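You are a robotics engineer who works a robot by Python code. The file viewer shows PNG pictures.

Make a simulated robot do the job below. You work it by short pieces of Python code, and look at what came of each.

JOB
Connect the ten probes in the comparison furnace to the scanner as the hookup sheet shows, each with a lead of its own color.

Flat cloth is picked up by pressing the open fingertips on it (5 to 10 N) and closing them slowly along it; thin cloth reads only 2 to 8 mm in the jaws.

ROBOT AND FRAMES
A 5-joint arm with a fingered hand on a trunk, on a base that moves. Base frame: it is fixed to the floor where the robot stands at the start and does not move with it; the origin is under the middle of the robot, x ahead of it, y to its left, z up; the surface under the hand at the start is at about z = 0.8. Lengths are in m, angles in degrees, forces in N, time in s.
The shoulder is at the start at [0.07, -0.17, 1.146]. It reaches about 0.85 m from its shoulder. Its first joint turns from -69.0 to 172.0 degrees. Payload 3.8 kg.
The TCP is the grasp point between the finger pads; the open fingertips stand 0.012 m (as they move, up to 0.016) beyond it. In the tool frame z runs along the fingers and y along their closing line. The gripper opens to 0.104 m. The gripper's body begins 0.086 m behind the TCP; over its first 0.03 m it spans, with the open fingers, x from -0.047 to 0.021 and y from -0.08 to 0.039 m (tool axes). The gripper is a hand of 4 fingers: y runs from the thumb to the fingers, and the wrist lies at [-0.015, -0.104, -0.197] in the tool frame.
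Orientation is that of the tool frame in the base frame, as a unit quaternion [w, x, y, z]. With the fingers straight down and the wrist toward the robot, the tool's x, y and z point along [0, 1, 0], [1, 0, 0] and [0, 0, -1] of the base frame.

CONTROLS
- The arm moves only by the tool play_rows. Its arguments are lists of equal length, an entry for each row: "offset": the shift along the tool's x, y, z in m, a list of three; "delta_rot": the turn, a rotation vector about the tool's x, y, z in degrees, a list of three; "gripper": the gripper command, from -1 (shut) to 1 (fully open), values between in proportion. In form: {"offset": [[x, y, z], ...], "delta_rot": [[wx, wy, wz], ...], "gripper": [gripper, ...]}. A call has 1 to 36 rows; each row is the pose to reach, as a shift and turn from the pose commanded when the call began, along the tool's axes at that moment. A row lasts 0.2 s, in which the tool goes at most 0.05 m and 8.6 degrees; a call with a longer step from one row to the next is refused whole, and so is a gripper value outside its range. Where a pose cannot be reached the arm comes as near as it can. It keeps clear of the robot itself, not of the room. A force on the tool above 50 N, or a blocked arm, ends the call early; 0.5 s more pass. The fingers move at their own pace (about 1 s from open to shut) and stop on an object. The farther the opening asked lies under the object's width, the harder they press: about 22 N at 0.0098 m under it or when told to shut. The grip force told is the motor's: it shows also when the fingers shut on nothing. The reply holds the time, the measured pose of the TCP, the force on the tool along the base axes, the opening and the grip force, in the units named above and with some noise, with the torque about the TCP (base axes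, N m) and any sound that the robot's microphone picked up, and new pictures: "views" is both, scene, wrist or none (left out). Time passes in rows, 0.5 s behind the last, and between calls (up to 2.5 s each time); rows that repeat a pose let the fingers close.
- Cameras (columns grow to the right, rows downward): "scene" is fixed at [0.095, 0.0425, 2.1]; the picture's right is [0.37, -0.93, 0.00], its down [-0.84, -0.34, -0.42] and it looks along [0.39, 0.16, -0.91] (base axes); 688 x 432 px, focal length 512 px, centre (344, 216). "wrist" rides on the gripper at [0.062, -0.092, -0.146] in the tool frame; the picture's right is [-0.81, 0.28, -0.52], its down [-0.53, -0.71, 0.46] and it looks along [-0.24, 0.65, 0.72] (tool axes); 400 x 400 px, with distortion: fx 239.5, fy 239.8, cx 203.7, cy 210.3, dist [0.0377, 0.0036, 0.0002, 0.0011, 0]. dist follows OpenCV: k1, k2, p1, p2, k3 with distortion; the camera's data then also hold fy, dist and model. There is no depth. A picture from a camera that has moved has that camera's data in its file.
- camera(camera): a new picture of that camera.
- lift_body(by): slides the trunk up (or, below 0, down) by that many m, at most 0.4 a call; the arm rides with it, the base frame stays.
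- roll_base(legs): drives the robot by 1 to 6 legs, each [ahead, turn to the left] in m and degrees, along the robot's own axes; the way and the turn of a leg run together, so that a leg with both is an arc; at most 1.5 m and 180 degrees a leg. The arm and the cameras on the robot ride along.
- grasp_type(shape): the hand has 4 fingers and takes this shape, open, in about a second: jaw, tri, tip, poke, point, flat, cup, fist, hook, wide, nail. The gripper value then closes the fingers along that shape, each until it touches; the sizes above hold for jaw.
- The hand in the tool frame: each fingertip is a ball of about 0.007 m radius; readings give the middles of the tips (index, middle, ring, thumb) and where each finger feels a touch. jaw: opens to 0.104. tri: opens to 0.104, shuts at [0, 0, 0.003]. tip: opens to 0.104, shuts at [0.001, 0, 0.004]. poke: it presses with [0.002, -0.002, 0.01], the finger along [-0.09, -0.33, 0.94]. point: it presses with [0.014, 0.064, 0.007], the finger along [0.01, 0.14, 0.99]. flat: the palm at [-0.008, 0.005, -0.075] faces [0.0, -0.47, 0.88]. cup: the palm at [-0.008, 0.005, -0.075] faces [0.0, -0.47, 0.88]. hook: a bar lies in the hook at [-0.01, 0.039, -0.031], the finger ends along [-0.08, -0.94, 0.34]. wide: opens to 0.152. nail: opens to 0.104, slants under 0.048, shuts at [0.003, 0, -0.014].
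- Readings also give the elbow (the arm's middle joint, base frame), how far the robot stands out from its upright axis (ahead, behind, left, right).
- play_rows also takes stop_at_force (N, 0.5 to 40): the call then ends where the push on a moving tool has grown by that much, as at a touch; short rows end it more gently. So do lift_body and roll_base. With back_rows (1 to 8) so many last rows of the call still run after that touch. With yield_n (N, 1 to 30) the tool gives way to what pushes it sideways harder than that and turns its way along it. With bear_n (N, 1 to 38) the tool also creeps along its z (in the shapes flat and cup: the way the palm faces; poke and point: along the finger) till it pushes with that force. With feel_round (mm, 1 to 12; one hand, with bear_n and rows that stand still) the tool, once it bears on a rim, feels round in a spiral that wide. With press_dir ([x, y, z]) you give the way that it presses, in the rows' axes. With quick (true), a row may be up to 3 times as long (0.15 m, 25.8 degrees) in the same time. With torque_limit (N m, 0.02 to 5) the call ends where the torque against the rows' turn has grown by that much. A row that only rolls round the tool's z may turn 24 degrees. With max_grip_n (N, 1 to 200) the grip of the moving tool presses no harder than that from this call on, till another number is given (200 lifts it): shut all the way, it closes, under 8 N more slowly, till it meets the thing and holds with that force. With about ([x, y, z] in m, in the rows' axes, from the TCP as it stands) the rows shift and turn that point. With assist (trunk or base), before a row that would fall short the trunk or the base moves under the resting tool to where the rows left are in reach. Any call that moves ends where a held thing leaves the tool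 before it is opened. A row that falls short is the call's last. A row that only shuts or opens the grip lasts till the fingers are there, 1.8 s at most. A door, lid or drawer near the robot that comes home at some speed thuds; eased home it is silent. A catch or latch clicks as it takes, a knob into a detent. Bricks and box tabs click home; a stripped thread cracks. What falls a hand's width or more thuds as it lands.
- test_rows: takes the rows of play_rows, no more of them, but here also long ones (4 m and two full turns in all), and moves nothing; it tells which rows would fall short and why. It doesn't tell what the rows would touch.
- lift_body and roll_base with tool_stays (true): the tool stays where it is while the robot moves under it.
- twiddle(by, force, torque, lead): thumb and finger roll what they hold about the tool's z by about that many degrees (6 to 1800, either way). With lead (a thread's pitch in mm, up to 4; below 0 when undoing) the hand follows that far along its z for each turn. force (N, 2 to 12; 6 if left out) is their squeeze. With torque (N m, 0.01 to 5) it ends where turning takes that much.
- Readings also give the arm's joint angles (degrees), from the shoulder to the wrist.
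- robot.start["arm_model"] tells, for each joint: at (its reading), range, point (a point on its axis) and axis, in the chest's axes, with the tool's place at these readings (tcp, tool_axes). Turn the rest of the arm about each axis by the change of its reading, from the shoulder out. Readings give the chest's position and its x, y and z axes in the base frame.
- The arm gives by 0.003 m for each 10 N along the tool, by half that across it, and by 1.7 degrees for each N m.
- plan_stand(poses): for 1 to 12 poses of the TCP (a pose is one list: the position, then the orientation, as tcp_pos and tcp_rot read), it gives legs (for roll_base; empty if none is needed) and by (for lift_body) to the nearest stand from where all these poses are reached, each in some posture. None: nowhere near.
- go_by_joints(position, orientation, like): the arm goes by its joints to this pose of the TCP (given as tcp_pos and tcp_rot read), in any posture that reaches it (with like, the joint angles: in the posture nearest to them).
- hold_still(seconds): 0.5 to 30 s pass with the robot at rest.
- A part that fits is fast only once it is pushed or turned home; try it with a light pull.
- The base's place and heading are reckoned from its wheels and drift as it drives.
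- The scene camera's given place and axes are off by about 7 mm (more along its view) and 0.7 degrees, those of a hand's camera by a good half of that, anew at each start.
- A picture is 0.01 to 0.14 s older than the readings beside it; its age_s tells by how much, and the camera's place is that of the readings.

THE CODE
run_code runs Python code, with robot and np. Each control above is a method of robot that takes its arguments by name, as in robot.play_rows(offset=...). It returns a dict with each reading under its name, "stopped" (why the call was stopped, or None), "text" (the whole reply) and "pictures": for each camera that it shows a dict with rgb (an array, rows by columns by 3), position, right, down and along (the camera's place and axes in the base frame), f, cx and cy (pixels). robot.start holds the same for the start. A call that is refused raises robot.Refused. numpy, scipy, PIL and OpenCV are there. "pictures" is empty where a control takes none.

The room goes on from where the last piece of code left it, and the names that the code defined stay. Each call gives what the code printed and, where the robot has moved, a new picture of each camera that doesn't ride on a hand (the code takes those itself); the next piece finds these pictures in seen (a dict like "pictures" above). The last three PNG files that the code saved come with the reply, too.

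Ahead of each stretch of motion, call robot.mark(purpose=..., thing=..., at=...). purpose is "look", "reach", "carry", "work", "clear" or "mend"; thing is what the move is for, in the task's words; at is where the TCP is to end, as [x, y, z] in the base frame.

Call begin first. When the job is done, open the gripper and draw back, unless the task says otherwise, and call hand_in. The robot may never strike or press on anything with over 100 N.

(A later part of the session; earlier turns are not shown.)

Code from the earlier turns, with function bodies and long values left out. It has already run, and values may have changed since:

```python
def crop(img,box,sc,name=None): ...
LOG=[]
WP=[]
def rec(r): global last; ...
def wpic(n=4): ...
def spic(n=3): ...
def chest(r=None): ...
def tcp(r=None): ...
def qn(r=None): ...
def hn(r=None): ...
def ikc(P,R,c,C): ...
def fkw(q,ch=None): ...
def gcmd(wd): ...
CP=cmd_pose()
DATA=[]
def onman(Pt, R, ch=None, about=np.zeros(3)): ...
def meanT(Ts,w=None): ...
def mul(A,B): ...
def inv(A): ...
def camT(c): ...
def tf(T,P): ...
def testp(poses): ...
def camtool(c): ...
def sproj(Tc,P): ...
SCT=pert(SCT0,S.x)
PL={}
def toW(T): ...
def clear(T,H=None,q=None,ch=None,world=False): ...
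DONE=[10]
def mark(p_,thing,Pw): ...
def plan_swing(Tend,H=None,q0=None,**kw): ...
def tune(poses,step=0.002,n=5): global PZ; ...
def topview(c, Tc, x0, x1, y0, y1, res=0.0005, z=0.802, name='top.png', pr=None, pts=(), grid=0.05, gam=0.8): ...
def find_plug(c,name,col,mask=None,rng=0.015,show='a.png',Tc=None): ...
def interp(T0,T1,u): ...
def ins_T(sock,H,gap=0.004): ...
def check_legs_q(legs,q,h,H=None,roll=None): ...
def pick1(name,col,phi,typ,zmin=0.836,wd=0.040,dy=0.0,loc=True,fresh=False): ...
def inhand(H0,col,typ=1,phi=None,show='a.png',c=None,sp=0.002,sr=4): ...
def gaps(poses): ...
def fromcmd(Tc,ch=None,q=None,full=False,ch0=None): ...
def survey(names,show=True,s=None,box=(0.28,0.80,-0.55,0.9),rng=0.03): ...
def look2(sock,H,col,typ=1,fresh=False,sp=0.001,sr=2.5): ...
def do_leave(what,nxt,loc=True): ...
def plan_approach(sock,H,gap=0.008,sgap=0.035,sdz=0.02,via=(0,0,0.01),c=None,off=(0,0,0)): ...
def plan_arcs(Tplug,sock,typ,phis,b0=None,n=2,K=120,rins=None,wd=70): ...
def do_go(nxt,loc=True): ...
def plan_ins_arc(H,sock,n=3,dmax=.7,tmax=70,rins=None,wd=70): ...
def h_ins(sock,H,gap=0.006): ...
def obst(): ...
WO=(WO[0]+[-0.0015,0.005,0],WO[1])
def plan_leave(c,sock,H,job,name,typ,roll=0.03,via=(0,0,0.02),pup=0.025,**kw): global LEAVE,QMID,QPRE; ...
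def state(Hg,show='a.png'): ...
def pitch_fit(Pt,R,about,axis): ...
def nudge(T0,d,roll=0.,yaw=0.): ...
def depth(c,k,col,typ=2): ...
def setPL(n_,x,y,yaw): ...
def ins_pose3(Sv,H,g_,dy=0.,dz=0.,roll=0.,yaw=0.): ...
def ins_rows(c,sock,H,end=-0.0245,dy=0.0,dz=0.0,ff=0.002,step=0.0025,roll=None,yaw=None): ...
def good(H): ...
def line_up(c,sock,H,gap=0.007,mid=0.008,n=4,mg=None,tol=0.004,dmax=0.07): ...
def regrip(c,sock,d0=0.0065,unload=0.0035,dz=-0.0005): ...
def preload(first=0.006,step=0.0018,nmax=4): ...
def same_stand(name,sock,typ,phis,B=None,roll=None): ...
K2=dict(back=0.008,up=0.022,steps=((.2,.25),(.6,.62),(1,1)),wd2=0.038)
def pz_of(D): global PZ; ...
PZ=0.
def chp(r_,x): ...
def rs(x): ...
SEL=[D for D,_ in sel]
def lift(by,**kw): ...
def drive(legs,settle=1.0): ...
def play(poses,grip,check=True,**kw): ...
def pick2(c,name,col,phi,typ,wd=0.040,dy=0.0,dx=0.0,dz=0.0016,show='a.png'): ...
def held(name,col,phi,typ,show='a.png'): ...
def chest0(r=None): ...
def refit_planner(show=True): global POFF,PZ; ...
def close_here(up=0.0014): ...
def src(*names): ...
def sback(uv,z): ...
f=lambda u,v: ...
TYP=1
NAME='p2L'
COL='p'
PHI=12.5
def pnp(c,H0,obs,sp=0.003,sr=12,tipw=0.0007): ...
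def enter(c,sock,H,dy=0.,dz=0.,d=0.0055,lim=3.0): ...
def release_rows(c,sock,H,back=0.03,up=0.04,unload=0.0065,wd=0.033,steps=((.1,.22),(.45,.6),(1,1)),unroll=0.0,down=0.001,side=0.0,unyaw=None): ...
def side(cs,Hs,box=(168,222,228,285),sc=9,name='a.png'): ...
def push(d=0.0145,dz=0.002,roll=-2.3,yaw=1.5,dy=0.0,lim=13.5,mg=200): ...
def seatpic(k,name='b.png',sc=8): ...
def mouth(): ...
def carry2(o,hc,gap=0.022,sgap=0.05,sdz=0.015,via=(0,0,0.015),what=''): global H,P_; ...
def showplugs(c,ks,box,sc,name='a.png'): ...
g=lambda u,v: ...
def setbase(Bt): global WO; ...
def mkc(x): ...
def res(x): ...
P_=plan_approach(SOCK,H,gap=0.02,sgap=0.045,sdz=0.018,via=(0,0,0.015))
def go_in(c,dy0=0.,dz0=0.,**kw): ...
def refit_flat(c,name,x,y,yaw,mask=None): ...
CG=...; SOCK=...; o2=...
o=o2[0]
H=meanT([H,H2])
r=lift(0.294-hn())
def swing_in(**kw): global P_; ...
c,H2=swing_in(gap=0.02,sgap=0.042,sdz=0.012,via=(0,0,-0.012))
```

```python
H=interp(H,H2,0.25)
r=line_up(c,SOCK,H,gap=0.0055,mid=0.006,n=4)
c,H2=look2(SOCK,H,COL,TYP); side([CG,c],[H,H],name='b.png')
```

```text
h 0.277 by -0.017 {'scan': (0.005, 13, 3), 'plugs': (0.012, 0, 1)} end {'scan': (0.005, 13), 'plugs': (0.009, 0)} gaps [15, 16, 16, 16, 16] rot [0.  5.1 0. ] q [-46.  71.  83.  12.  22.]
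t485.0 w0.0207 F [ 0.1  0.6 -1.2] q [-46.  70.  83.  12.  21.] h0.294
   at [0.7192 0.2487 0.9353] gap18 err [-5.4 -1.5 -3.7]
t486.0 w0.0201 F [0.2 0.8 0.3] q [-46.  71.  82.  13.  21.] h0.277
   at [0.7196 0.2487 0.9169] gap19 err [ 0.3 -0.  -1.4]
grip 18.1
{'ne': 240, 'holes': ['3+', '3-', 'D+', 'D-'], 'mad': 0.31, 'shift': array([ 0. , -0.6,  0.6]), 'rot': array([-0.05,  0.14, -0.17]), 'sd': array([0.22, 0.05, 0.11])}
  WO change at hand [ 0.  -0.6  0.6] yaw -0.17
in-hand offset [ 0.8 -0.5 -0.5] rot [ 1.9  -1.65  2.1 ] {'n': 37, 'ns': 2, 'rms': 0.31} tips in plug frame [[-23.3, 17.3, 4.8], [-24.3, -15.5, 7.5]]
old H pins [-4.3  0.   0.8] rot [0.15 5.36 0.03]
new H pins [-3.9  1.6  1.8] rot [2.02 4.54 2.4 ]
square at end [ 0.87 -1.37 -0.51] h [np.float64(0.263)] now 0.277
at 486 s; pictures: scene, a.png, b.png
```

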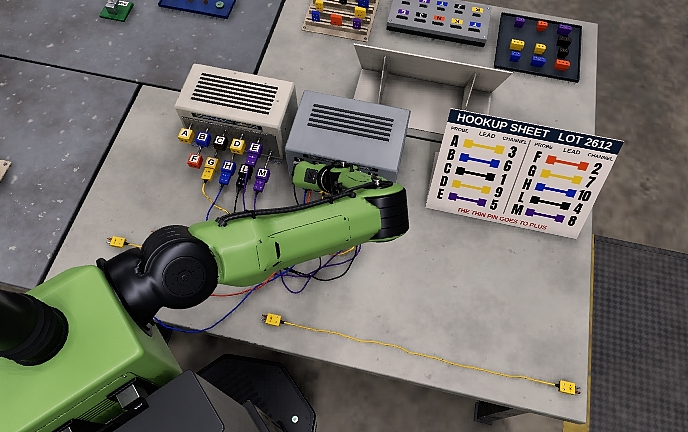

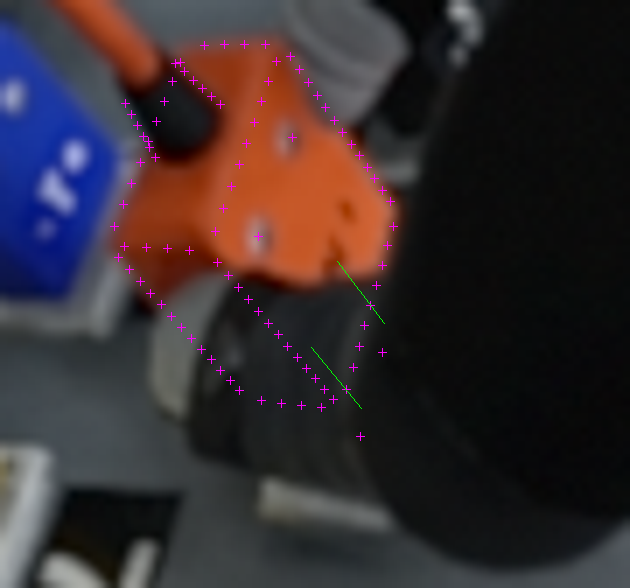

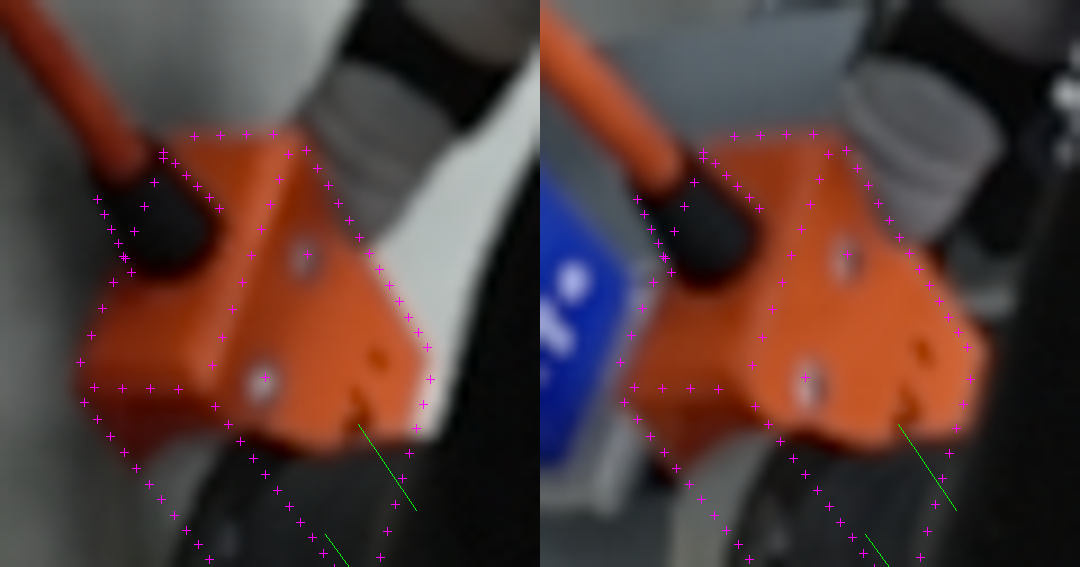

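```python
H=interp(H,H2,0.55); mark('work','orange lead\'s plug into channel 2',ins_T(SOCK,H,-0.015)[0])
c,ok=go_in(c,dz0=0.0003,d=0.0195,dz=0.0008,roll=-3.5,yaw=1.5,dy=-0.003,lim=16); print(ok)
```

```text
t488.0 w0.0198 F [-3.3 -0.2 -0.1] q [-44.  67.  83.   9.  16.] h0.277
   at [0.7276 0.2491 0.9141] gap16 err [-7.5 -1.6 -3.8]
cmd pins [5.9 0.  0.2]
{'ne': 230, 'holes': ['3+', '3-', 'D+', 'D-'], 'mad': 0.29, 'shift': array([0.4, 0.2, 0.8]), 'rot': array([-0.02,  0.12,  0.05]), 'sd': array([0.2 , 0.05, 0.1 ])}
  WO change at hand [0.4 0.2 0.8] yaw 0.05
pins [ 5.1  0.8 -0.4] [ 0.07  1.07 -0.02]
gaps 15
t490.3 w0.0215 F [-14.6   2.8   2.9] q [-40.  65.  82.   6.   8.] h0.277 HEARD snap
   at [0.7413 0.2488 0.914 ] gap17 err [-12.8   0.7  -4.4]
   grip 22.1 torque [0.09 0.13 0.07] [0.0022, 0.0164, 0.0026] [0.0037, -0.0178, 0.0033]
   on plug F [14.6 -2.6 -2.9] M [-0.07 -0.07 -0.01]
{'ne': 223, 'holes': ['3+', '3-', 'D+', 'D-'], 'mad': 0.25, 'shift': array([-0.1,  0.1, -0.3]), 'rot': array([-0.15,  0.15,  0.05]), 'sd': array([0.17, 0.05, 0.07])}
  WO change at hand [-0.1  0.1 -0.3] yaw 0.05
tool-based pins [18.9  1.2  4.4] [-3.1  -5.4   1.48]
depth in 2 14.9 mm rms 0.33 n 45
True
at 490 s; pictures: scene, b.png
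```

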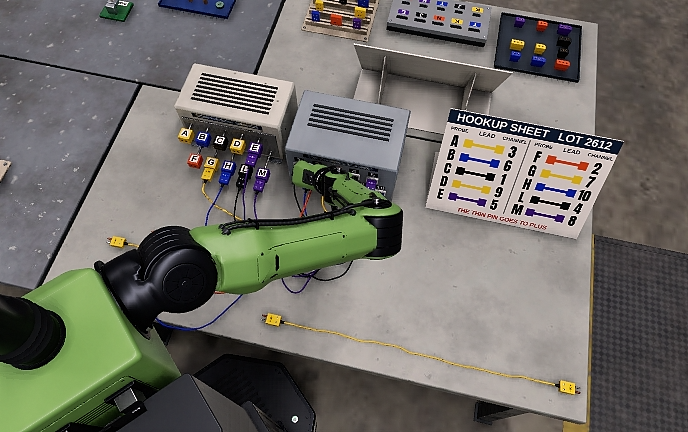

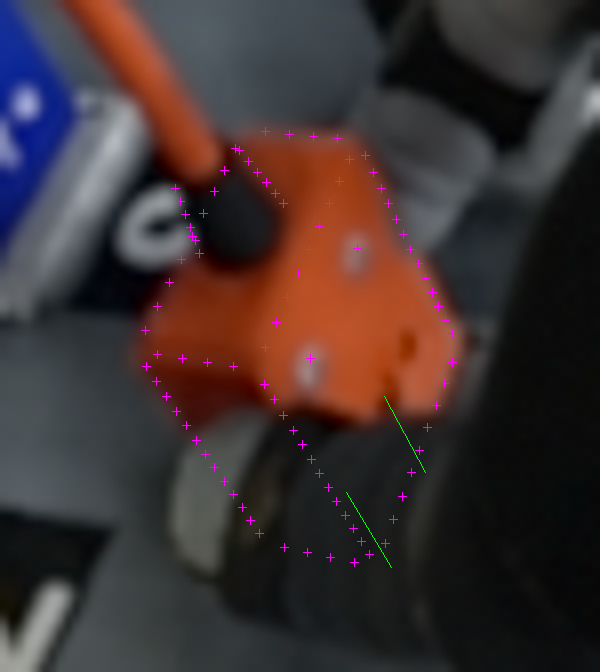

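```python
DONE.append(2); s=spic(6); topview(s,SCT,0.2,0.8,0.1,0.9,res=0.0008,pr=sproj,name='a.png',grid=0.1,z=0.806)
topview(c,c['Tw'],0.25,0.8,0.2,0.9,res=0.0008,name='b.png',grid=0.1,z=0.806)
```

```text
at 490 s; pictures: a.png, b.png
```

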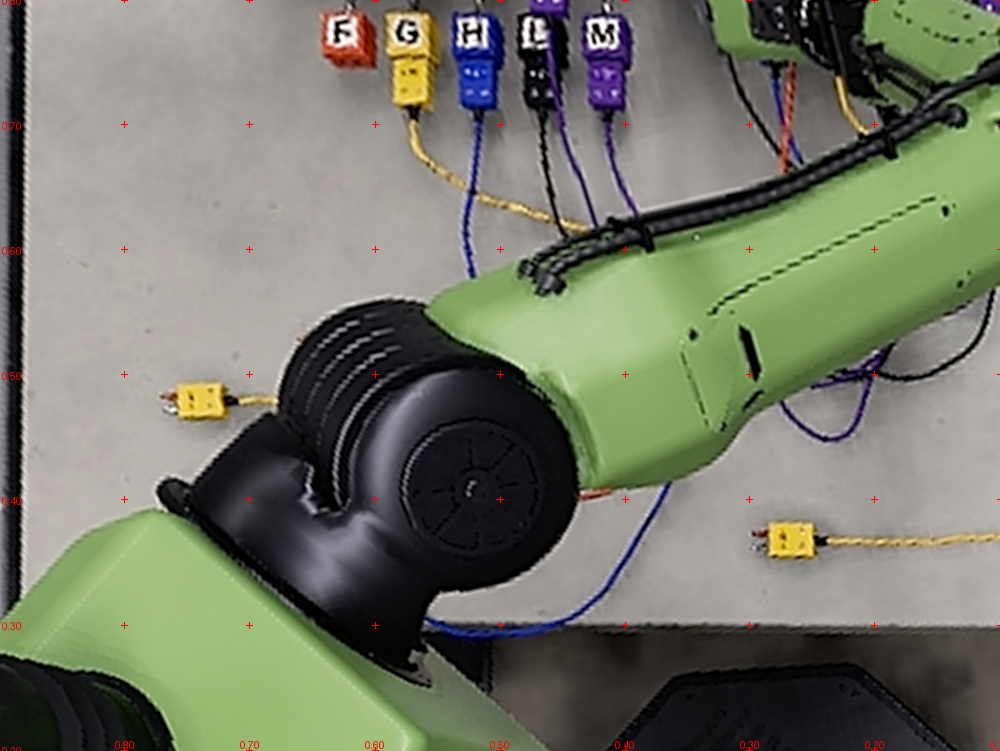

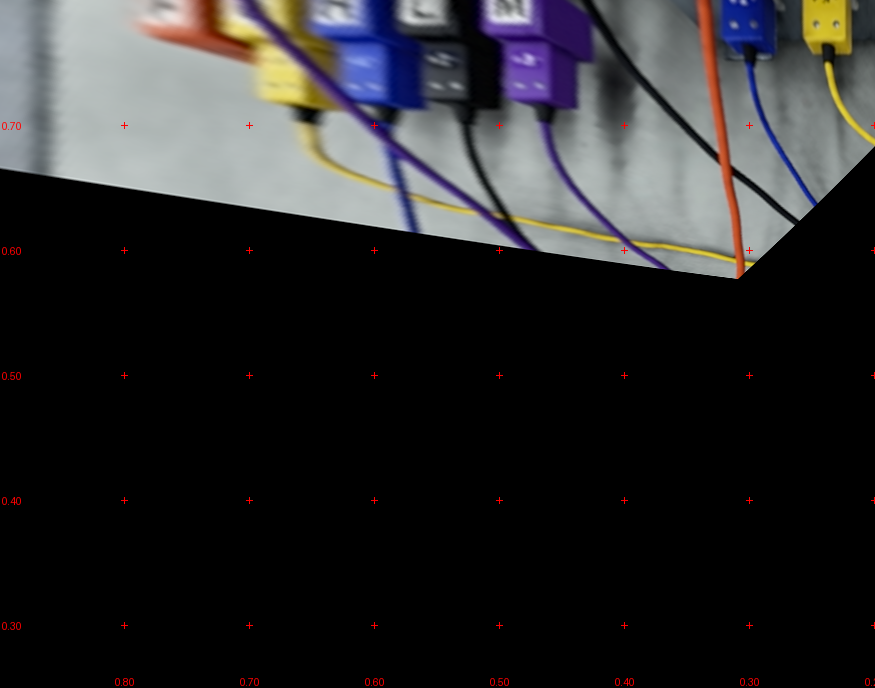

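```python
print(sback((106,273),0.81),sback((133,301),0.81),sback((160,236),0.81),sback((118,242),0.81))
setPL('rL',0.388,0.722,88); setPL('b2L',0.335,0.625,65); setPL('k2L',0.522,0.628,88); survey({'y2L':(0.48,0.74,90)},show=False)
out=plan_arcs(PL['rL'],'F',1,[16,20,24,28],K=80)
```

```text
[0.3879 0.7298 0.81  ] [0.333  0.6308 0.81  ] [0.519 0.63  0.81 ] [0.4771 0.7344 0.81  ]
y2L score 0.62 [0.479 0.74 ] yaw 98
0 c116 phi16 [[-0.19, 68.0]] [0.06, 0.2, 117.79] h0.175 M25 q[-19, 42, 105, -97, 136] Dx1.9 Sl-1.5 
      arc [0.4, -57.0] detour 0.01 s0.00 [0.06, 0.58, 60.79] h0.233 M21 q[3, 35, 79, -106, 147] Dx0.0 Sl-0.9
1 c119 phi16 [[-0.14, 70.0]] [0.07, 0.25, 119.79] h0.181 M24 q[-29, 43, 112, -97, 144] Dx1.9 Sl-1.7 
      arc [0.34, -58.5] detour 0.06 s0.00 [0.06, 0.57, 61.29] h0.224 M20 q[4, 35, 79, -108, 147] Dx0.0 Sl-0.9
2 c109 phi20 [[-0.17, 70.0]] [0.06, 0.22, 119.79] h0.166 M23 q[-28, 45, 111, -96, 146] Dx1.9 Sl-1.7 
      arc [0.38, -57.0] detour 0.02 s0.00 [0.05, 0.58, 62.79] h0.238 M21 q[0, 36, 78, -103, 152] Dx0.1 Sl-1.1
3 c111 phi20 [[-0.22, 69.0]] [0.06, 0.17, 118.79] h0.166 M25 q[-18, 44, 103, -94, 138] Dx1.8 Sl-1.5 
      arc [0.44, -57.0] detour 0.00 s0.00 [0.05, 0.59, 61.79] h0.236 M20 q[0, 37, 79, -103, 151] Dx0.1 Sl-1.1
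4 c105 phi24 [[-0.14, -6.11], [0.0, 63.83]] [-0.02, 0.28, 107.5] h0.128 M20 q[-32, 53, 119, -91, 145] Dx1.9 Sl-1.9 
      arc [0.38, -49.5] detour 0.00 s0.00 [0.03, 0.64, 58.0] h0.206 M18 q[-1, 41, 83, -102, 150] Dx-0.1 Sl-1.2
5 c105 phi24 [[-0.19, 5.6], [0.0, 52.11]] [-0.04, 0.23, 107.5] h0.147 M23 q[-23, 49, 107, -85, 137] Dx1.6 Sl-1.6 
      arc [0.44, -51.0] detour 0.00 s0.00 [0.02, 0.65, 56.5] h0.187 M17 q[0, 41, 84, -103, 147] Dx-0.2 Sl-1.1
6 c100 phi28 [[-0.19, 5.6], [0.0, 52.11]] [-0.04, 0.23, 107.5] h0.126 M21 q[-26, 53, 111, -85, 144] Dx1.6 Sl-1.8 
      arc [0.44, -49.5] detour 0.00 s0.00 [0.01, 0.65, 58.0] h0.187 M16 q[-3, 43, 85, -101, 153] Dx-0.1 Sl-1.3
7 c100 phi28 [[-0.17, -4.42], [0.0, 57.13]] [-0.04, 0.25, 102.5] h0.090 M21 q[-23, 52, 119, -91, 138] Dx2.0 Sl-1.8 
      arc [0.4, -43.5] detour 0.00 s1.00 [0.02, 0.64, 59.0] h0.186 M16 q[-4, 43, 87, -103, 154] Dx-0.0 Sl-1.3
at 490 s; pictures: none, as the robot has not moved
```

```python
plan_leave(c,2,H,out[6],'rL',1,unload=0.0095,unroll=3.5,down=-0.0005,side=0.0015,via=(-0.03,0,0.01),wd=0.032,**K2)
print('QPRE',QPRE.round(0),'QMID',QMID.round(0))
```

```text
pre: h0.133 turn [ 1.24 -2.09 -0.17] q [-27.  56. 112. -86. 146.] clear {'table': (0.028, 1)}
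safe q [-27.  56. 112. -86. 146.] target [-27.  56. 112. -86. 146.]
legs [[-0.193, 5.602], [0.0, 52.112]] end [ -0.04    0.225 107.5  ] hand [[0.72, 0.28, 0.98], [0.67, 0.23, 0.98], [0.61, 0.19, 0.98], [0.56, 0.48, 0.98], [0.39, 0.72, 0.98]] leg dist 0.502 max bx 0.077 clear {'scan': (0.024, 0)}
release clear {'scan': (0.004, 5, 0), 'plugs': (0.002, 0, 0)} 
swing 27 [-52.  56.  85. -86.  32.] [-27.  81. 112.  10. 146.] {'scan': (0.011, 5, 0), 'plugs': (0.014, 0, 3)}
  path [[0.734, 0.248, 0.944], [0.731, 0.25, 0.943], [0.696, 0.275, 0.943], [0.703, 0.272, 0.962], [0.715, 0.268, 0.978], [0.718, 0.275, 0.989], [0.717, 0.277, 0.991]]
32 every row is in reach
gaps [11, 12, 5, 1, 0, 4, 7, 7]
QPRE [-27.  56. 112. -86. 146.] QMID [-27.  56. 112. -86. 146.]
at 490 s; pictures: scene
```

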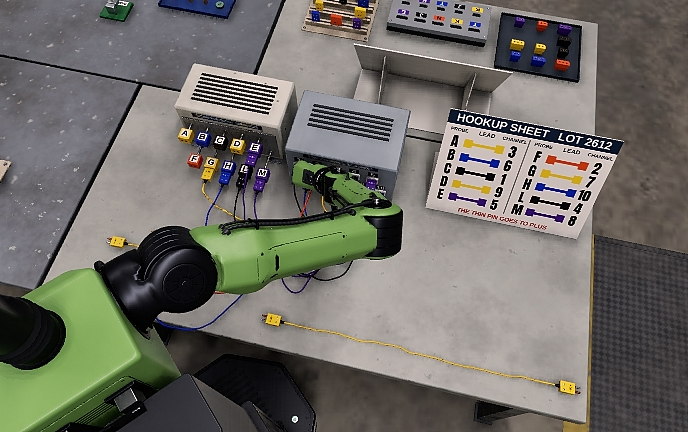

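```python
plan_leave(c,2,H,out[6],'rL',1,unload=0.0095,unroll=3.5,down=-0.0005,side=0.0015,via=(-0.055,0,0.005),wd=0.032,**K2)
P_=LEAVE[0]; Qs=np.array([ikc(*T,*chest())[0] for T in P_]); print(Qs.max(0).round(0)); print([min(v[0] for k,v in clear(T).items()) for T in P_])
if testp(P_).startswith('every') and Qs[:,1].max()<82.5:
    c=do_leave('orange lead\'s plug in channel 2','orange lead\'s left plug',loc=False)
```

```text
pre: h0.133 turn [ 1.24 -2.09 -0.17] q [-27.  56. 112. -86. 146.] clear {'table': (0.028, 1)}
safe q [-27.  56. 112. -86. 146.] target [-27.  56. 112. -86. 146.]
legs [[-0.193, 5.602], [0.0, 52.112]] end [ -0.04    0.225 107.5  ] hand [[0.72, 0.28, 0.98], [0.67, 0.23, 0.98], [0.61, 0.19, 0.98], [0.56, 0.48, 0.98], [0.39, 0.72, 0.98]] leg dist 0.502 max bx 0.077 clear {'scan': (0.024, 0)}
release clear {'scan': (0.004, 5, 0), 'plugs': (0.002, 0, 0)} 
swing 27 [-52.  56.  85. -86.  32.] [-27.  81. 113.  10. 146.] {'scan': (0.011, 5, 0), 'plugs': (0.014, 0, 3)}
  path [[0.734, 0.248, 0.944], [0.731, 0.25, 0.943], [0.688, 0.276, 0.941], [0.68, 0.273, 0.955], [0.695, 0.269, 0.972], [0.715, 0.275, 0.988], [0.717, 0.277, 0.991]]
32 every row is in reach
gaps [11, 12, 5, 0, 0, 4, 7, 7]
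[-27.  81. 113.  12. 146.]
[0.002, 0.002, 0.005, 0.007, 0.01, 0.011, 0.014, 0.015, 0.014, 0.016, 0.02, 0.023, 0.026, 0.029, 0.031, 0.033, 0.036, 0.038, 0.041, 0.04, 0.04, 0.04, 0.041, 0.042, 0.039, 0.037, 0.035, 0.034, 0.033, 0.032, 0.032, 0.032]
t492.3 w0.0313 F [ 1.5 -0.1  0. ] q [-52.  80.  84.  11.  29.] h0.277
   at [0.7313 0.2472 0.9376] gap18 err [-3.1 -0.7 -6.8]
Traceback (most recent call last):
  File "code115", line 8, in tocmd
    ch=ch or chest(); ch0=ch0 or chest0(); Tc,q0,e=tocmd0(T,ch,ch0,True); q=ikc(*T,*ch)[0]
                                                   ~~~~~~^^^^^^^^^^^^^^^
  File "code59", line 7, in tocmd
    nv=np.linalg.svd(J6(q,ch))[0][:,5]; B=np.eye(6)-np.outer(nv,nv); qp=q.copy()
                     ~~^^^^^^
  File "code59", line 4, in J6
    T=fkw(q,ch); return np.stack([perr(fkw(q+1e-3*e,ch),T)/1e-3 for e in np.eye(5)],1)
                                  ~~~~^^^^^^^^^^^^^^^^^^^^
  File "code59", line 2, in perr
    def perr(A,B): return np.r_[A[0]-B[0],WW*Rot.from_matrix(A[1]@B[1].T).as_rotvec()]
                                             ~~~~~~~~~~~~~~~^^^^^^^^^^^^^
numpy.linalg.LinAlgError: SVD did not converge
at 492 s; pictures: scene
```

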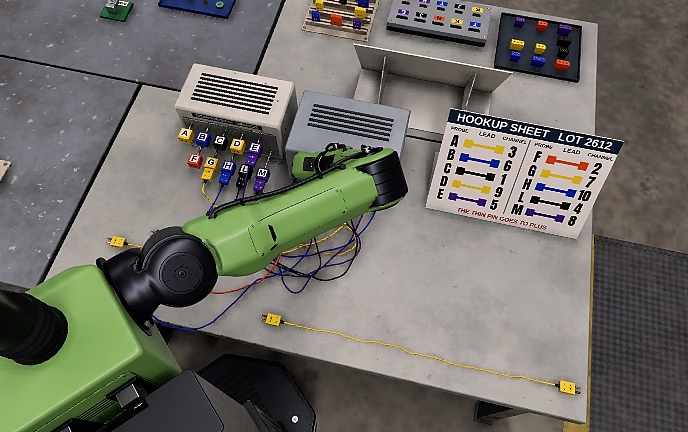

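```python
print(PZ); PZ=0.; SEL.append(DATA[-1]); refit_planner()
c1=wpic(3); crop(c1['rgb'],(0,0,400,400),2,'b.png')
q0=fromcmd(CP,full=True)[1]; print(q0,qn())
P2=plan_swing(fkw(QMID),None,via=np.array([-0.045,0,0.005]))
Qs=np.array([ikc(*T,*chest())[0] for T in P2]); print(Qs[:8].round(0)); print([min(v[0] for k,v in clear(T).items()) for T in P2])
```

```text
0.0
   planner offset [ 4.2 -6.3  1.5] res [-5. -4.  0.  0. -0.  0.]
[-51.6818  81.2971  84.0925  11.2582  29.8351] [-51.8  80.5  84.3  11.1  28.8]
rows 27 q0 [-52.  81.  84.  11.  30.] q1 [-27.  56. 112. -86. 146.] qmin [-52.  56.  86. -86.  32.] qmax [-27.  81. 112.   9. 146.] clear {'scan': (0.009, 5, 0), 'plugs': (0.014, 0, 1)}
  path [[0.733, 0.254, 0.94], [0.691, 0.291, 0.942], [0.689, 0.282, 0.95], [0.7, 0.266, 0.96], [0.711, 0.264, 0.972], [0.72, 0.276, 0.986], [0.72, 0.277, 0.987]]
   every row is in reach
[[-52.  81.  86.   9.  32.]
 [-52.  81.  89.   4.  36.]
 [-52.  81.  93.  -2.  42.]
 [-52.  81.  97.  -9.  48.]
 [-51.  81. 100. -15.  53.]
 [-51.  80. 103. -20.  58.]
 [-51.  79. 105. -25.  63.]
 [-50.  79. 106. -30.  68.]]
[0.009, 0.014, 0.014, 0.016, 0.02, 0.023, 0.025, 0.026, 0.027, 0.028, 0.029, 0.031, 0.031, 0.029, 0.028, 0.027, 0.028, 0.029, 0.03, 0.029, 0.027, 0.026, 0.026, 0.026, 0.026, 0.027, 0.027]
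at 492 s; pictures: scene, b.png
```

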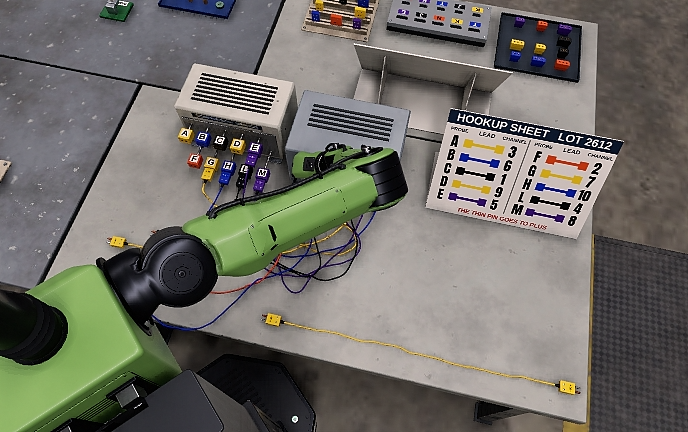

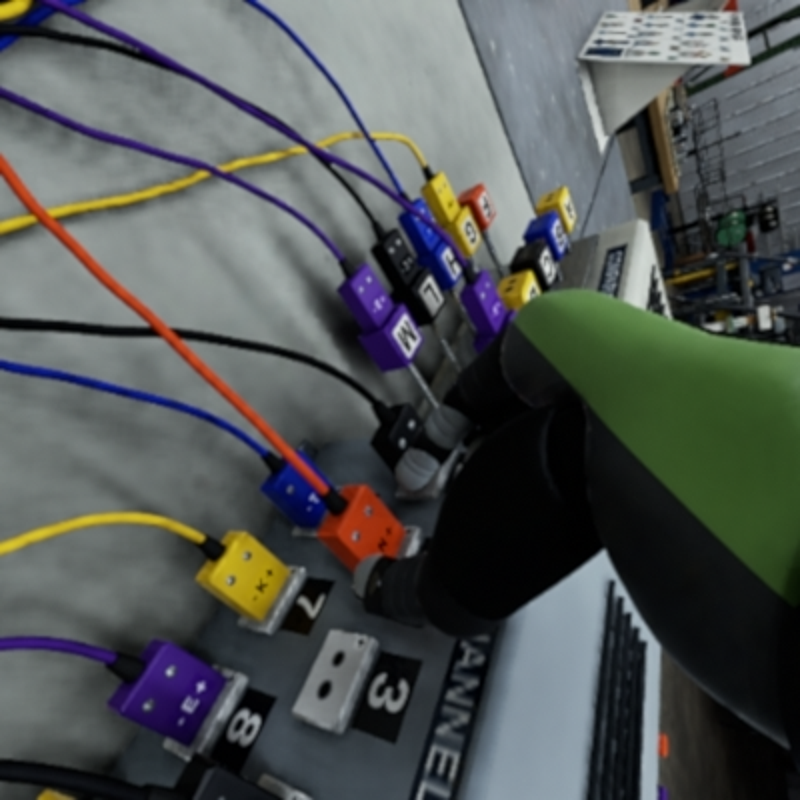

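```python
LEAVE=([None]*5+P2,[0]*5+[gcmd(0.038)]*len(P2),LEAVE[2])
c=do_go('orange lead\'s left plug',loc=False)
if c is not None:
    c['Tw']=mul(WO,camT(c)); topview(c,c['Tw'],0.25,0.65,0.45,0.9,res=0.0006,name='a.png',grid=0.05,z=0.806); crop(c['rgb'],(0,0,400,400),2,'b.png')
```

```text
t498.3 w0.0373 F [-0.4 -0.4 -0.2] q [-28.  56. 113. -86. 147.] h0.277
   at [0.7175 0.2735 0.9867] gap10 err [-2.8 -3.6 -0.3]
t502.6 w0.0373 F [ 0.3 -0.  -0.2] q [-29.  57. 116. -89. 148.] h0.276
   at [0.3974 0.6999 0.9892] gap18
  base [ -0.0407   0.224  107.3856] roll 0.0390 pitch -0.0002 poff [ 3. -4.  0.]
at 504 s; pictures: scene, a.png, b.png
```

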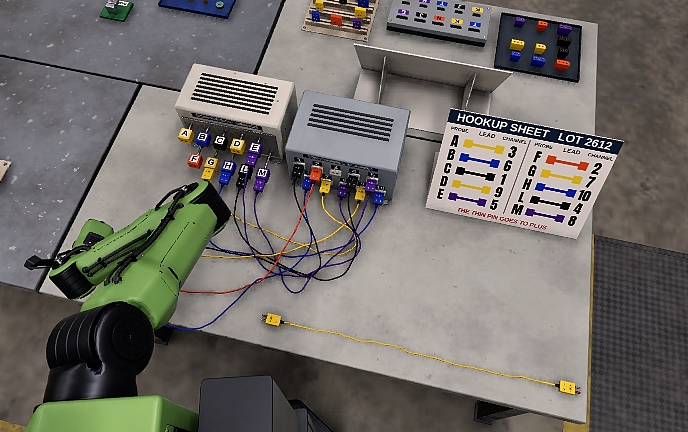

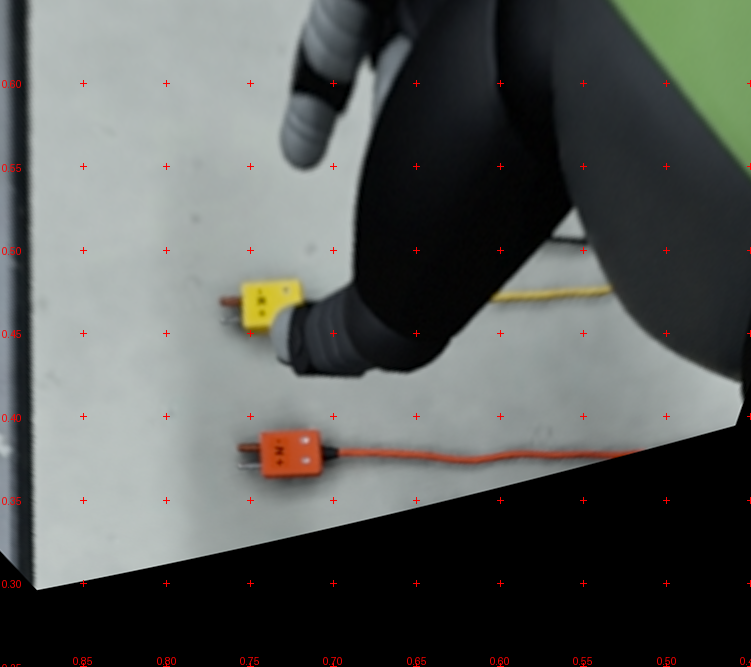

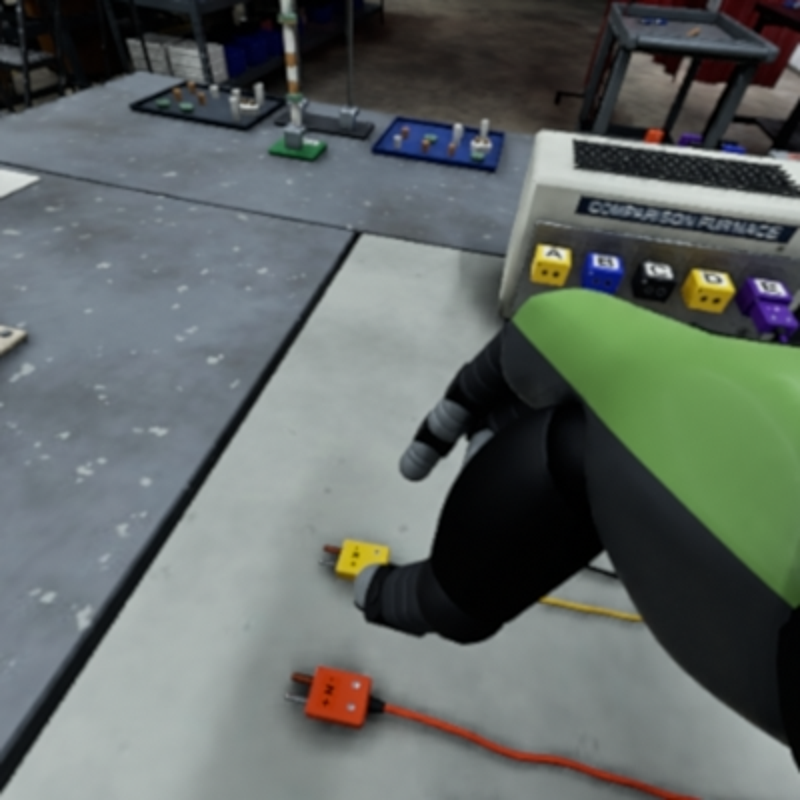

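```python
setPL('rL',0.3755,0.7255,90); PL['rL']=find_plug(c,'rL','r',show=None)
c=pick1(NAME,COL,PHI,TYP,wd=0.038,loc=False)
```

```text
rL score 0.79 mid [0.3773 0.7254 0.8064] yaw 92.4 moved [ 1.8 -0.1  0. ] {'n': 74, 'ns': 2, 'rms': 0.26}
h exact [(np.float64(0.118), array([-27.3,  54.4, 112.4, -82.7, 141.7]))] by -0.154
t505.7 w0.0373 F [-0.4 -1.1 -0.9] q [-30.  57. 115. -88. 148.] h0.122
   at [0.392  0.702  0.8342] gap12 err [-5.3  2.2 -1.2]
rL score 0.69 mid [0.3777 0.7265 0.8064] yaw 92.4 moved [0.4 1.1 0. ] {'n': 49, 'ns': 1, 'rms': 0.29}
to go [-14.9  15.5 -19. ] [-0.98  2.51  4.87] off-square [-0.11  0.17  0.02] M16 {'table': (0.004, 1)}
at 506 s; pictures: scene, a.png
```

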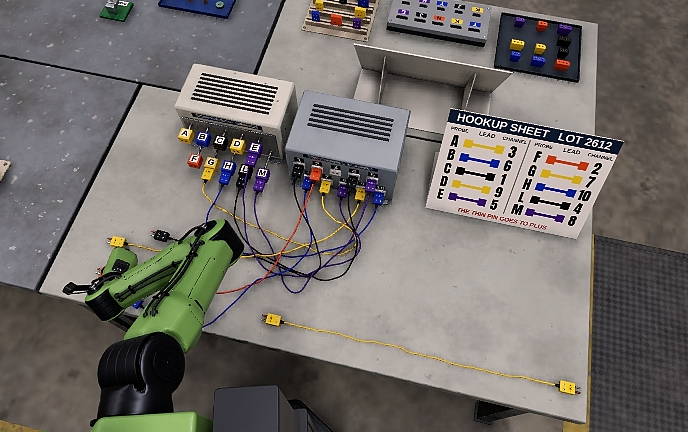

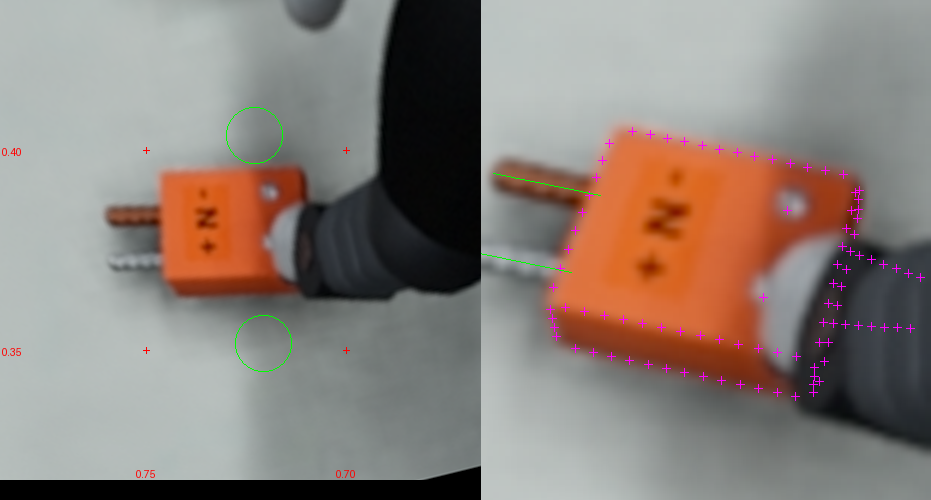

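```python
H=pick2(c,NAME,COL,PHI,TYP,wd=0.038,dz=0.0008)
if H is not None:
    print(good(H)); CG=WP[-1]; SOCK='F'; o2=plan_ins_arc(H,SOCK); print((tf(inv(H),np.array(last['fingertips'])[[0,3]])*1e3).round(1))
```

```text
t508.8 w0.0243 F [-0.2  0.2  0.4] q [-27.  54. 112. -82. 141.] h0.122
   at [0.3777 0.7202 0.8162] gap13 err [-4.6 -2.   0.8]
grip 17.7
{'n': 29, 'ns': 1, 'rms': 0.22} tool z 0.8170 in-hand offset [-1.8  0.9 -2.5] rot [-0.29  0.06 -0.  ]
True
0 c48 arc [  0.45 -50.  ] detour 0.01 s1.00 [0.02, 0.66, 57.39] h0.195 M17 q[-4, 43, 85, -100, 153] Dx-0.1 Sl-1.3
1 c50 arc [  0.4 -47. ] detour 0.00 s0.00 [0.0, 0.61, 60.39] h0.177 M17 q[1, 43, 83, -103, 152] Dx-0.2 Sl-1.2
2 c54 arc [  0.36 -44.  ] detour 0.00 s0.00 [-0.01, 0.57, 63.39] h0.171 M17 q[5, 44, 78, -103, 152] Dx-0.3 Sl-1.1
[[-22.3 -17.4   8.2]
 [-22.2  17.5   9.4]]
at 509 s; pictures: scene, a.png
```

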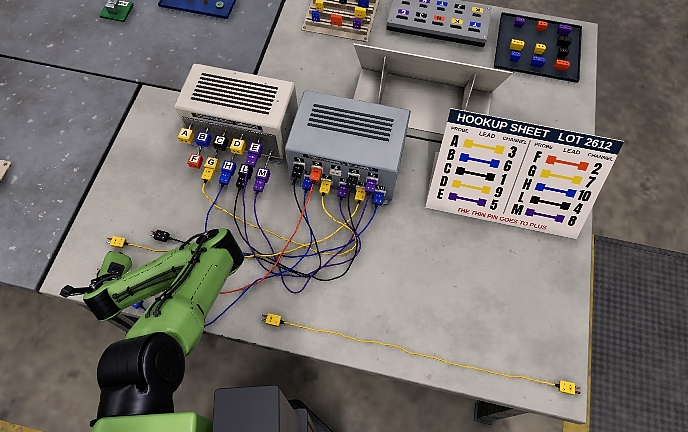

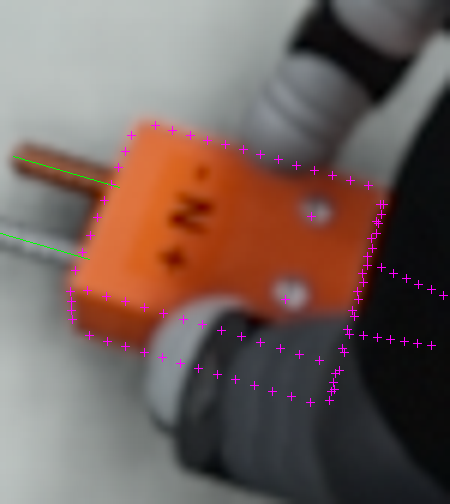

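```python
print(last['fingertips'][0],last['fingertips'][3],last['touch'])
c=wpic(8); H2=inhand(H,COL,TYP,c=c,sp=0.003,sr=2,show='a.png')
print([round(float(toW(T)[0][2]),4) for T in(camtool(c),tcp(last),fkw(qn(),chest()))])
for r_ in LOG:
    if 'heard' in r_: print(r_['clock'],r_['fingertips'][0],r_['fingertips'][3],r_['touch'])
```

```text
[-0.0003, 0.0165, 0.0025] [0.0002, -0.0184, 0.0016] [[-0.0001, 0.0137, 0.0029], None, None, [-0.0004, -0.0132, 0.0019]]
in-hand offset [-2.3  1.9 -0.8] rot [-0.96  0.8  -0.49] {'n': 29, 'ns': 1, 'rms': 0.21} tips in plug frame [[-21.7, -18.5, 6.2], [-22.0, 16.4, 7.8]]
[0.8162, 0.817, 0.8178]
52.6 [0.0043, 0.0168, 0.0028] [0.0042, -0.0171, 0.0016] [[0.0035, 0.0135, 0.0037], None, None, [0.0031, -0.0122, 0.0024]]
102.6 [0.0002, 0.0158, 0.0029] [-0.002, -0.0177, 0.0027] [[0.0003, 0.0135, 0.0027], None, None, [-0.002, -0.0132, 0.002]]
132.5 [-0.0004, 0.0186, 0.0029] [-0.001, -0.0174, 0.0019] [[-0.0003, 0.0142, 0.0031], None, None, [-0.0013, -0.0124, 0.0022]]
158.4 [0.0003, 0.0178, 0.0028] [-0.0023, -0.0169, 0.0015] [[0.0002, 0.0142, 0.0025], None, None, [-0.003, -0.012, 0.0018]]
177.6 [0.0002, 0.018, 0.0032] [-0.0033, -0.0162, 0.0021] [[-0.0003, 0.014, 0.0024], None, None, [-0.0029, -0.0107, 0.0025]]
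206.0 [0.0, 0.0167, 0.0033] [0.0042, -0.0181, 0.0017] [[-0.0002, 0.0131, 0.0025], None, None, [0.0046, -0.0129, 0.0018]]
243.1 [0.0, 0.0145, 0.0032] [0.005, -0.0167, 0.0023] [[0.0008, 0.0124, 0.0029], None, None, [0.0041, -0.0117, 0.0023]]
279.3 [0.0003, 0.0162, 0.0031] [0.0055, -0.0152, 0.0017] [[0.0, 0.0135, 0.0037], None, None, [0.004, -0.0113, 0.0019]]
310.0 [0.0013, 0.0164, 0.0032] [0.006, -0.0177, 0.0019] [[0.0008, 0.0114, 0.0036], None, None, [0.0064, -0.0129, 0.0018]]
359.8 [0.0, 0.0183, 0.0031] [-0.0061, -0.0146, 0.0008] [[-0.0004, 0.0139, 0.0039], None, None, [-0.006, -0.0107, 0.0016]]
393.3 [0.0003, 0.0163, 0.0027] [0.0022, -0.016, 0.0023] [[0.0006, 0.0136, 0.0024], None, None, [0.0026, -0.0118, 0.002]]
426.1 [0.0015, 0.017, 0.0028] [0.0027, -0.017, 0.0028] [[0.0027, 0.0132, 0.0026], None, None, [0.0019, -0.0127, 0.0023]]
455.8 [0.0052, 0.0163, 0.0032] [0.0039, -0.0173, 0.0016] [[0.0046, 0.0131, 0.0036], None, None, [0.0036, -0.0121, 0.0018]]
490.3 [0.0022, 0.0164, 0.0026] [0.0037, -0.0178, 0.0033] [[0.0024, 0.0123, 0.0026], None, None, [0.0028, -0.0126, 0.0041]]
at 509 s; pictures: a.png
```

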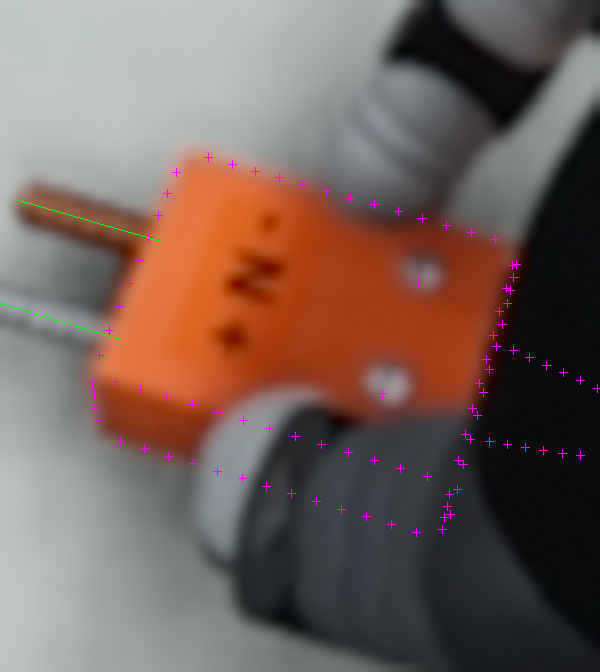

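```python
def lower_grip(d=0.0025,dx=0.0):
    global PL
    T0=fromcmd(CP); v=inv(WO)[1]@PL[NAME][1][:,0]; T1=onman(T0[0]+[0,0,-d]+v*dx,T0[1])
    r=play([T0,T1,T1,T1],[gcmd(0.033),gcmd(0.033),gcmd(0.028),-1],stop_at_force=5); print('grip',r['finger_force'])
    if r['stopped']: return None
    H=held(NAME,COL,PHI,TYP); print((tf(inv(H),np.array(last['fingertips'])[[0,3]])*1e3).round(1).tolist()); return H
H=lower_grip(0.0027,-0.001)
if H is not None: CG=WP[-1]; H2=inhand(H,COL,TYP,c=CG,sp=0.003,sr=2,show='b.png')
```

```text
t510.9 w0.0242 F [-0.1 -0.2  2.2] q [-27.  54. 111. -82. 141.] h0.122
   at [0.3763 0.7175 0.8143] gap13 err [-3.8 -4.5 -0.1]
grip 8.1
{'n': 29, 'ns': 2, 'rms': 0.31} tool z 0.8145 in-hand offset [-0.8 -0.7 -0. ] rot [-0.44 -0.18  0.54]
[[-22.9, -17.8, 4.7], [-21.7, 17.7, 6.9]]
in-hand offset [-1.6  1.1  3.4] rot [0.14 1.55 0.2 ] {'n': 29, 'ns': 2, 'rms': 0.26} tips in plug frame [[-22.0, -19.6, 1.4], [-21.1, 16.0, 3.2]]
at 511 s; pictures: scene, a.png, b.png
```

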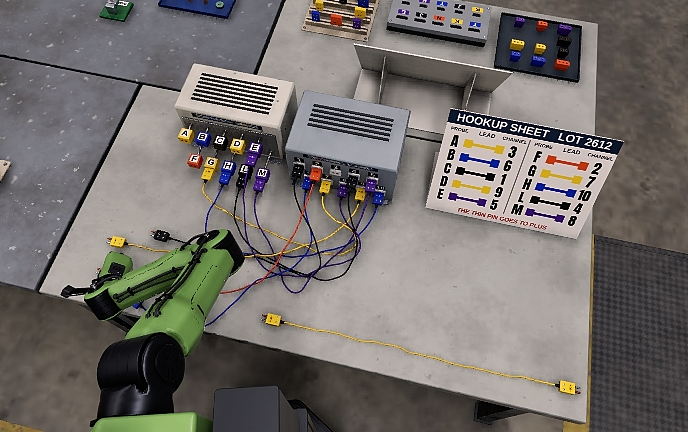

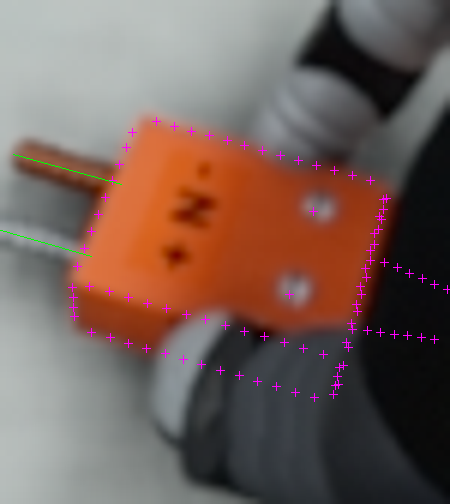

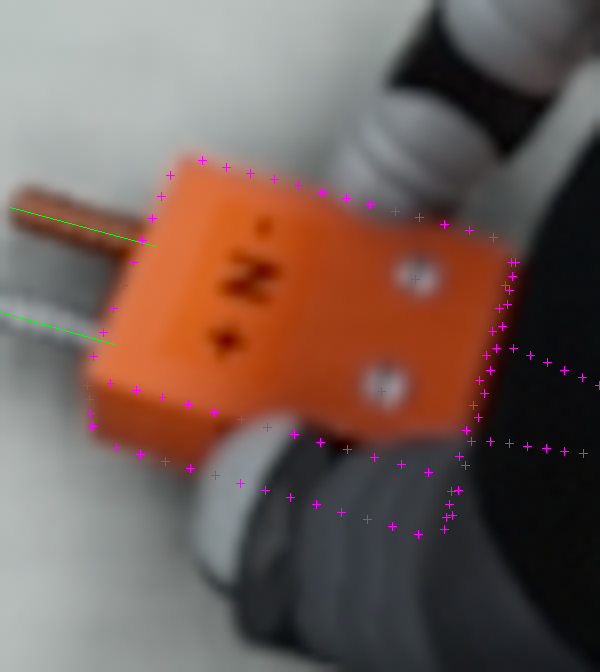

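```python
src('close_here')
T0=fromcmd(CP); T1=onman(T0[0]+[0,0,0.0013],T0[1])
r=play([T1,T1],[gcmd(0.029),-1]); print('grip',r['finger_force'])
H=held(NAME,COL,PHI,TYP); print((tf(inv(H),np.array(last['fingertips'])[[0,3]])*1e3).round(1).tolist()); CG=WP[-1]; H2=inhand(H,COL,TYP,c=CG,sp=0.003,sr=2,show='b.png')
```

```text
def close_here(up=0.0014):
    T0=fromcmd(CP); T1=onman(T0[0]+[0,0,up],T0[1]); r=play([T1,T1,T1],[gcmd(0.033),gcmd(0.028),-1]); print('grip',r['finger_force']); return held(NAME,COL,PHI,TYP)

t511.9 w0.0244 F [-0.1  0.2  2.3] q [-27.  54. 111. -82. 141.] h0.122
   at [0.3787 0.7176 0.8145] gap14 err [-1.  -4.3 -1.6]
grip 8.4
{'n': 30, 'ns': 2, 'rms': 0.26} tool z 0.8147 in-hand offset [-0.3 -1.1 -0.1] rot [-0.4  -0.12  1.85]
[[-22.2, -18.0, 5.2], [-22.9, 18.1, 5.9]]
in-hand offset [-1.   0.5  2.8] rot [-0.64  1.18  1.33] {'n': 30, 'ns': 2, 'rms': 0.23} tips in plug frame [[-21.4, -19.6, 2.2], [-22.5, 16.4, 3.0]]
at 512 s; pictures: scene, a.png, b.png
```

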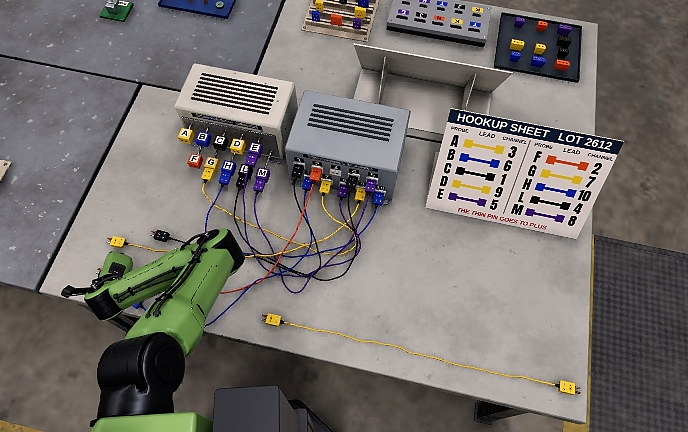

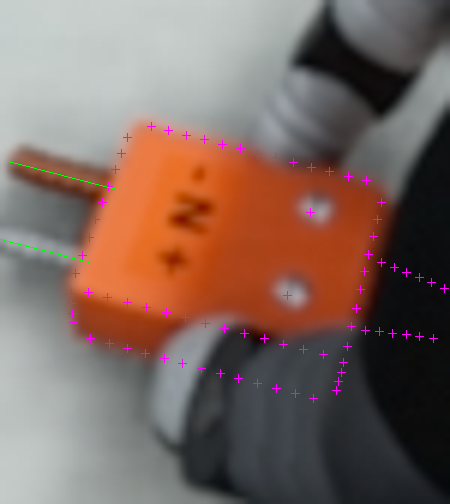

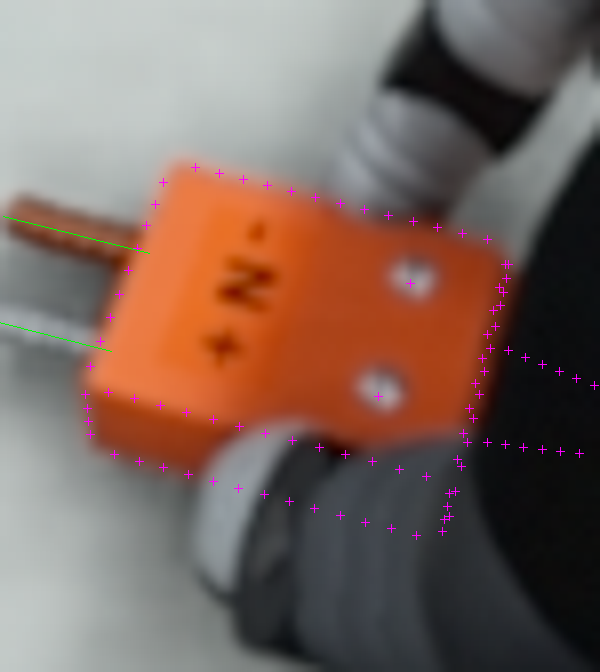

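```python
H=interp(H,H2,0.65); o2=plan_ins_arc(H,SOCK); o=o2[0]; check_legs_q([o[0]],qn(),0.21,H,roll=0.025)
```

```text
0 c48 arc [  0.45 -50.  ] detour 0.01 s0.75 [0.02, 0.66, 57.39] h0.186 M16 q[-3, 43, 86, -101, 154] Dx-0.1 Sl-1.3
1 c50 arc [  0.41 -47.  ] detour 0.01 s0.00 [0.0, 0.62, 60.39] h0.183 M17 q[0, 43, 81, -102, 154] Dx-0.2 Sl-1.2
2 c53 arc [  0.37 -44.  ] detour 0.00 s0.00 [-0.01, 0.58, 63.39] h0.178 M18 q[4, 43, 77, -102, 154] Dx-0.3 Sl-1.1
legs [[0.45, -50.0]] end [ 0.017   0.656  57.3856] hand [[0.37, 0.72, 0.91], [0.52, 0.72, 0.91], [0.66, 0.66, 0.91]] leg dist 0.355 max bx 0.017 clear {}
at 512 s; pictures: none, as the robot has not moved
```

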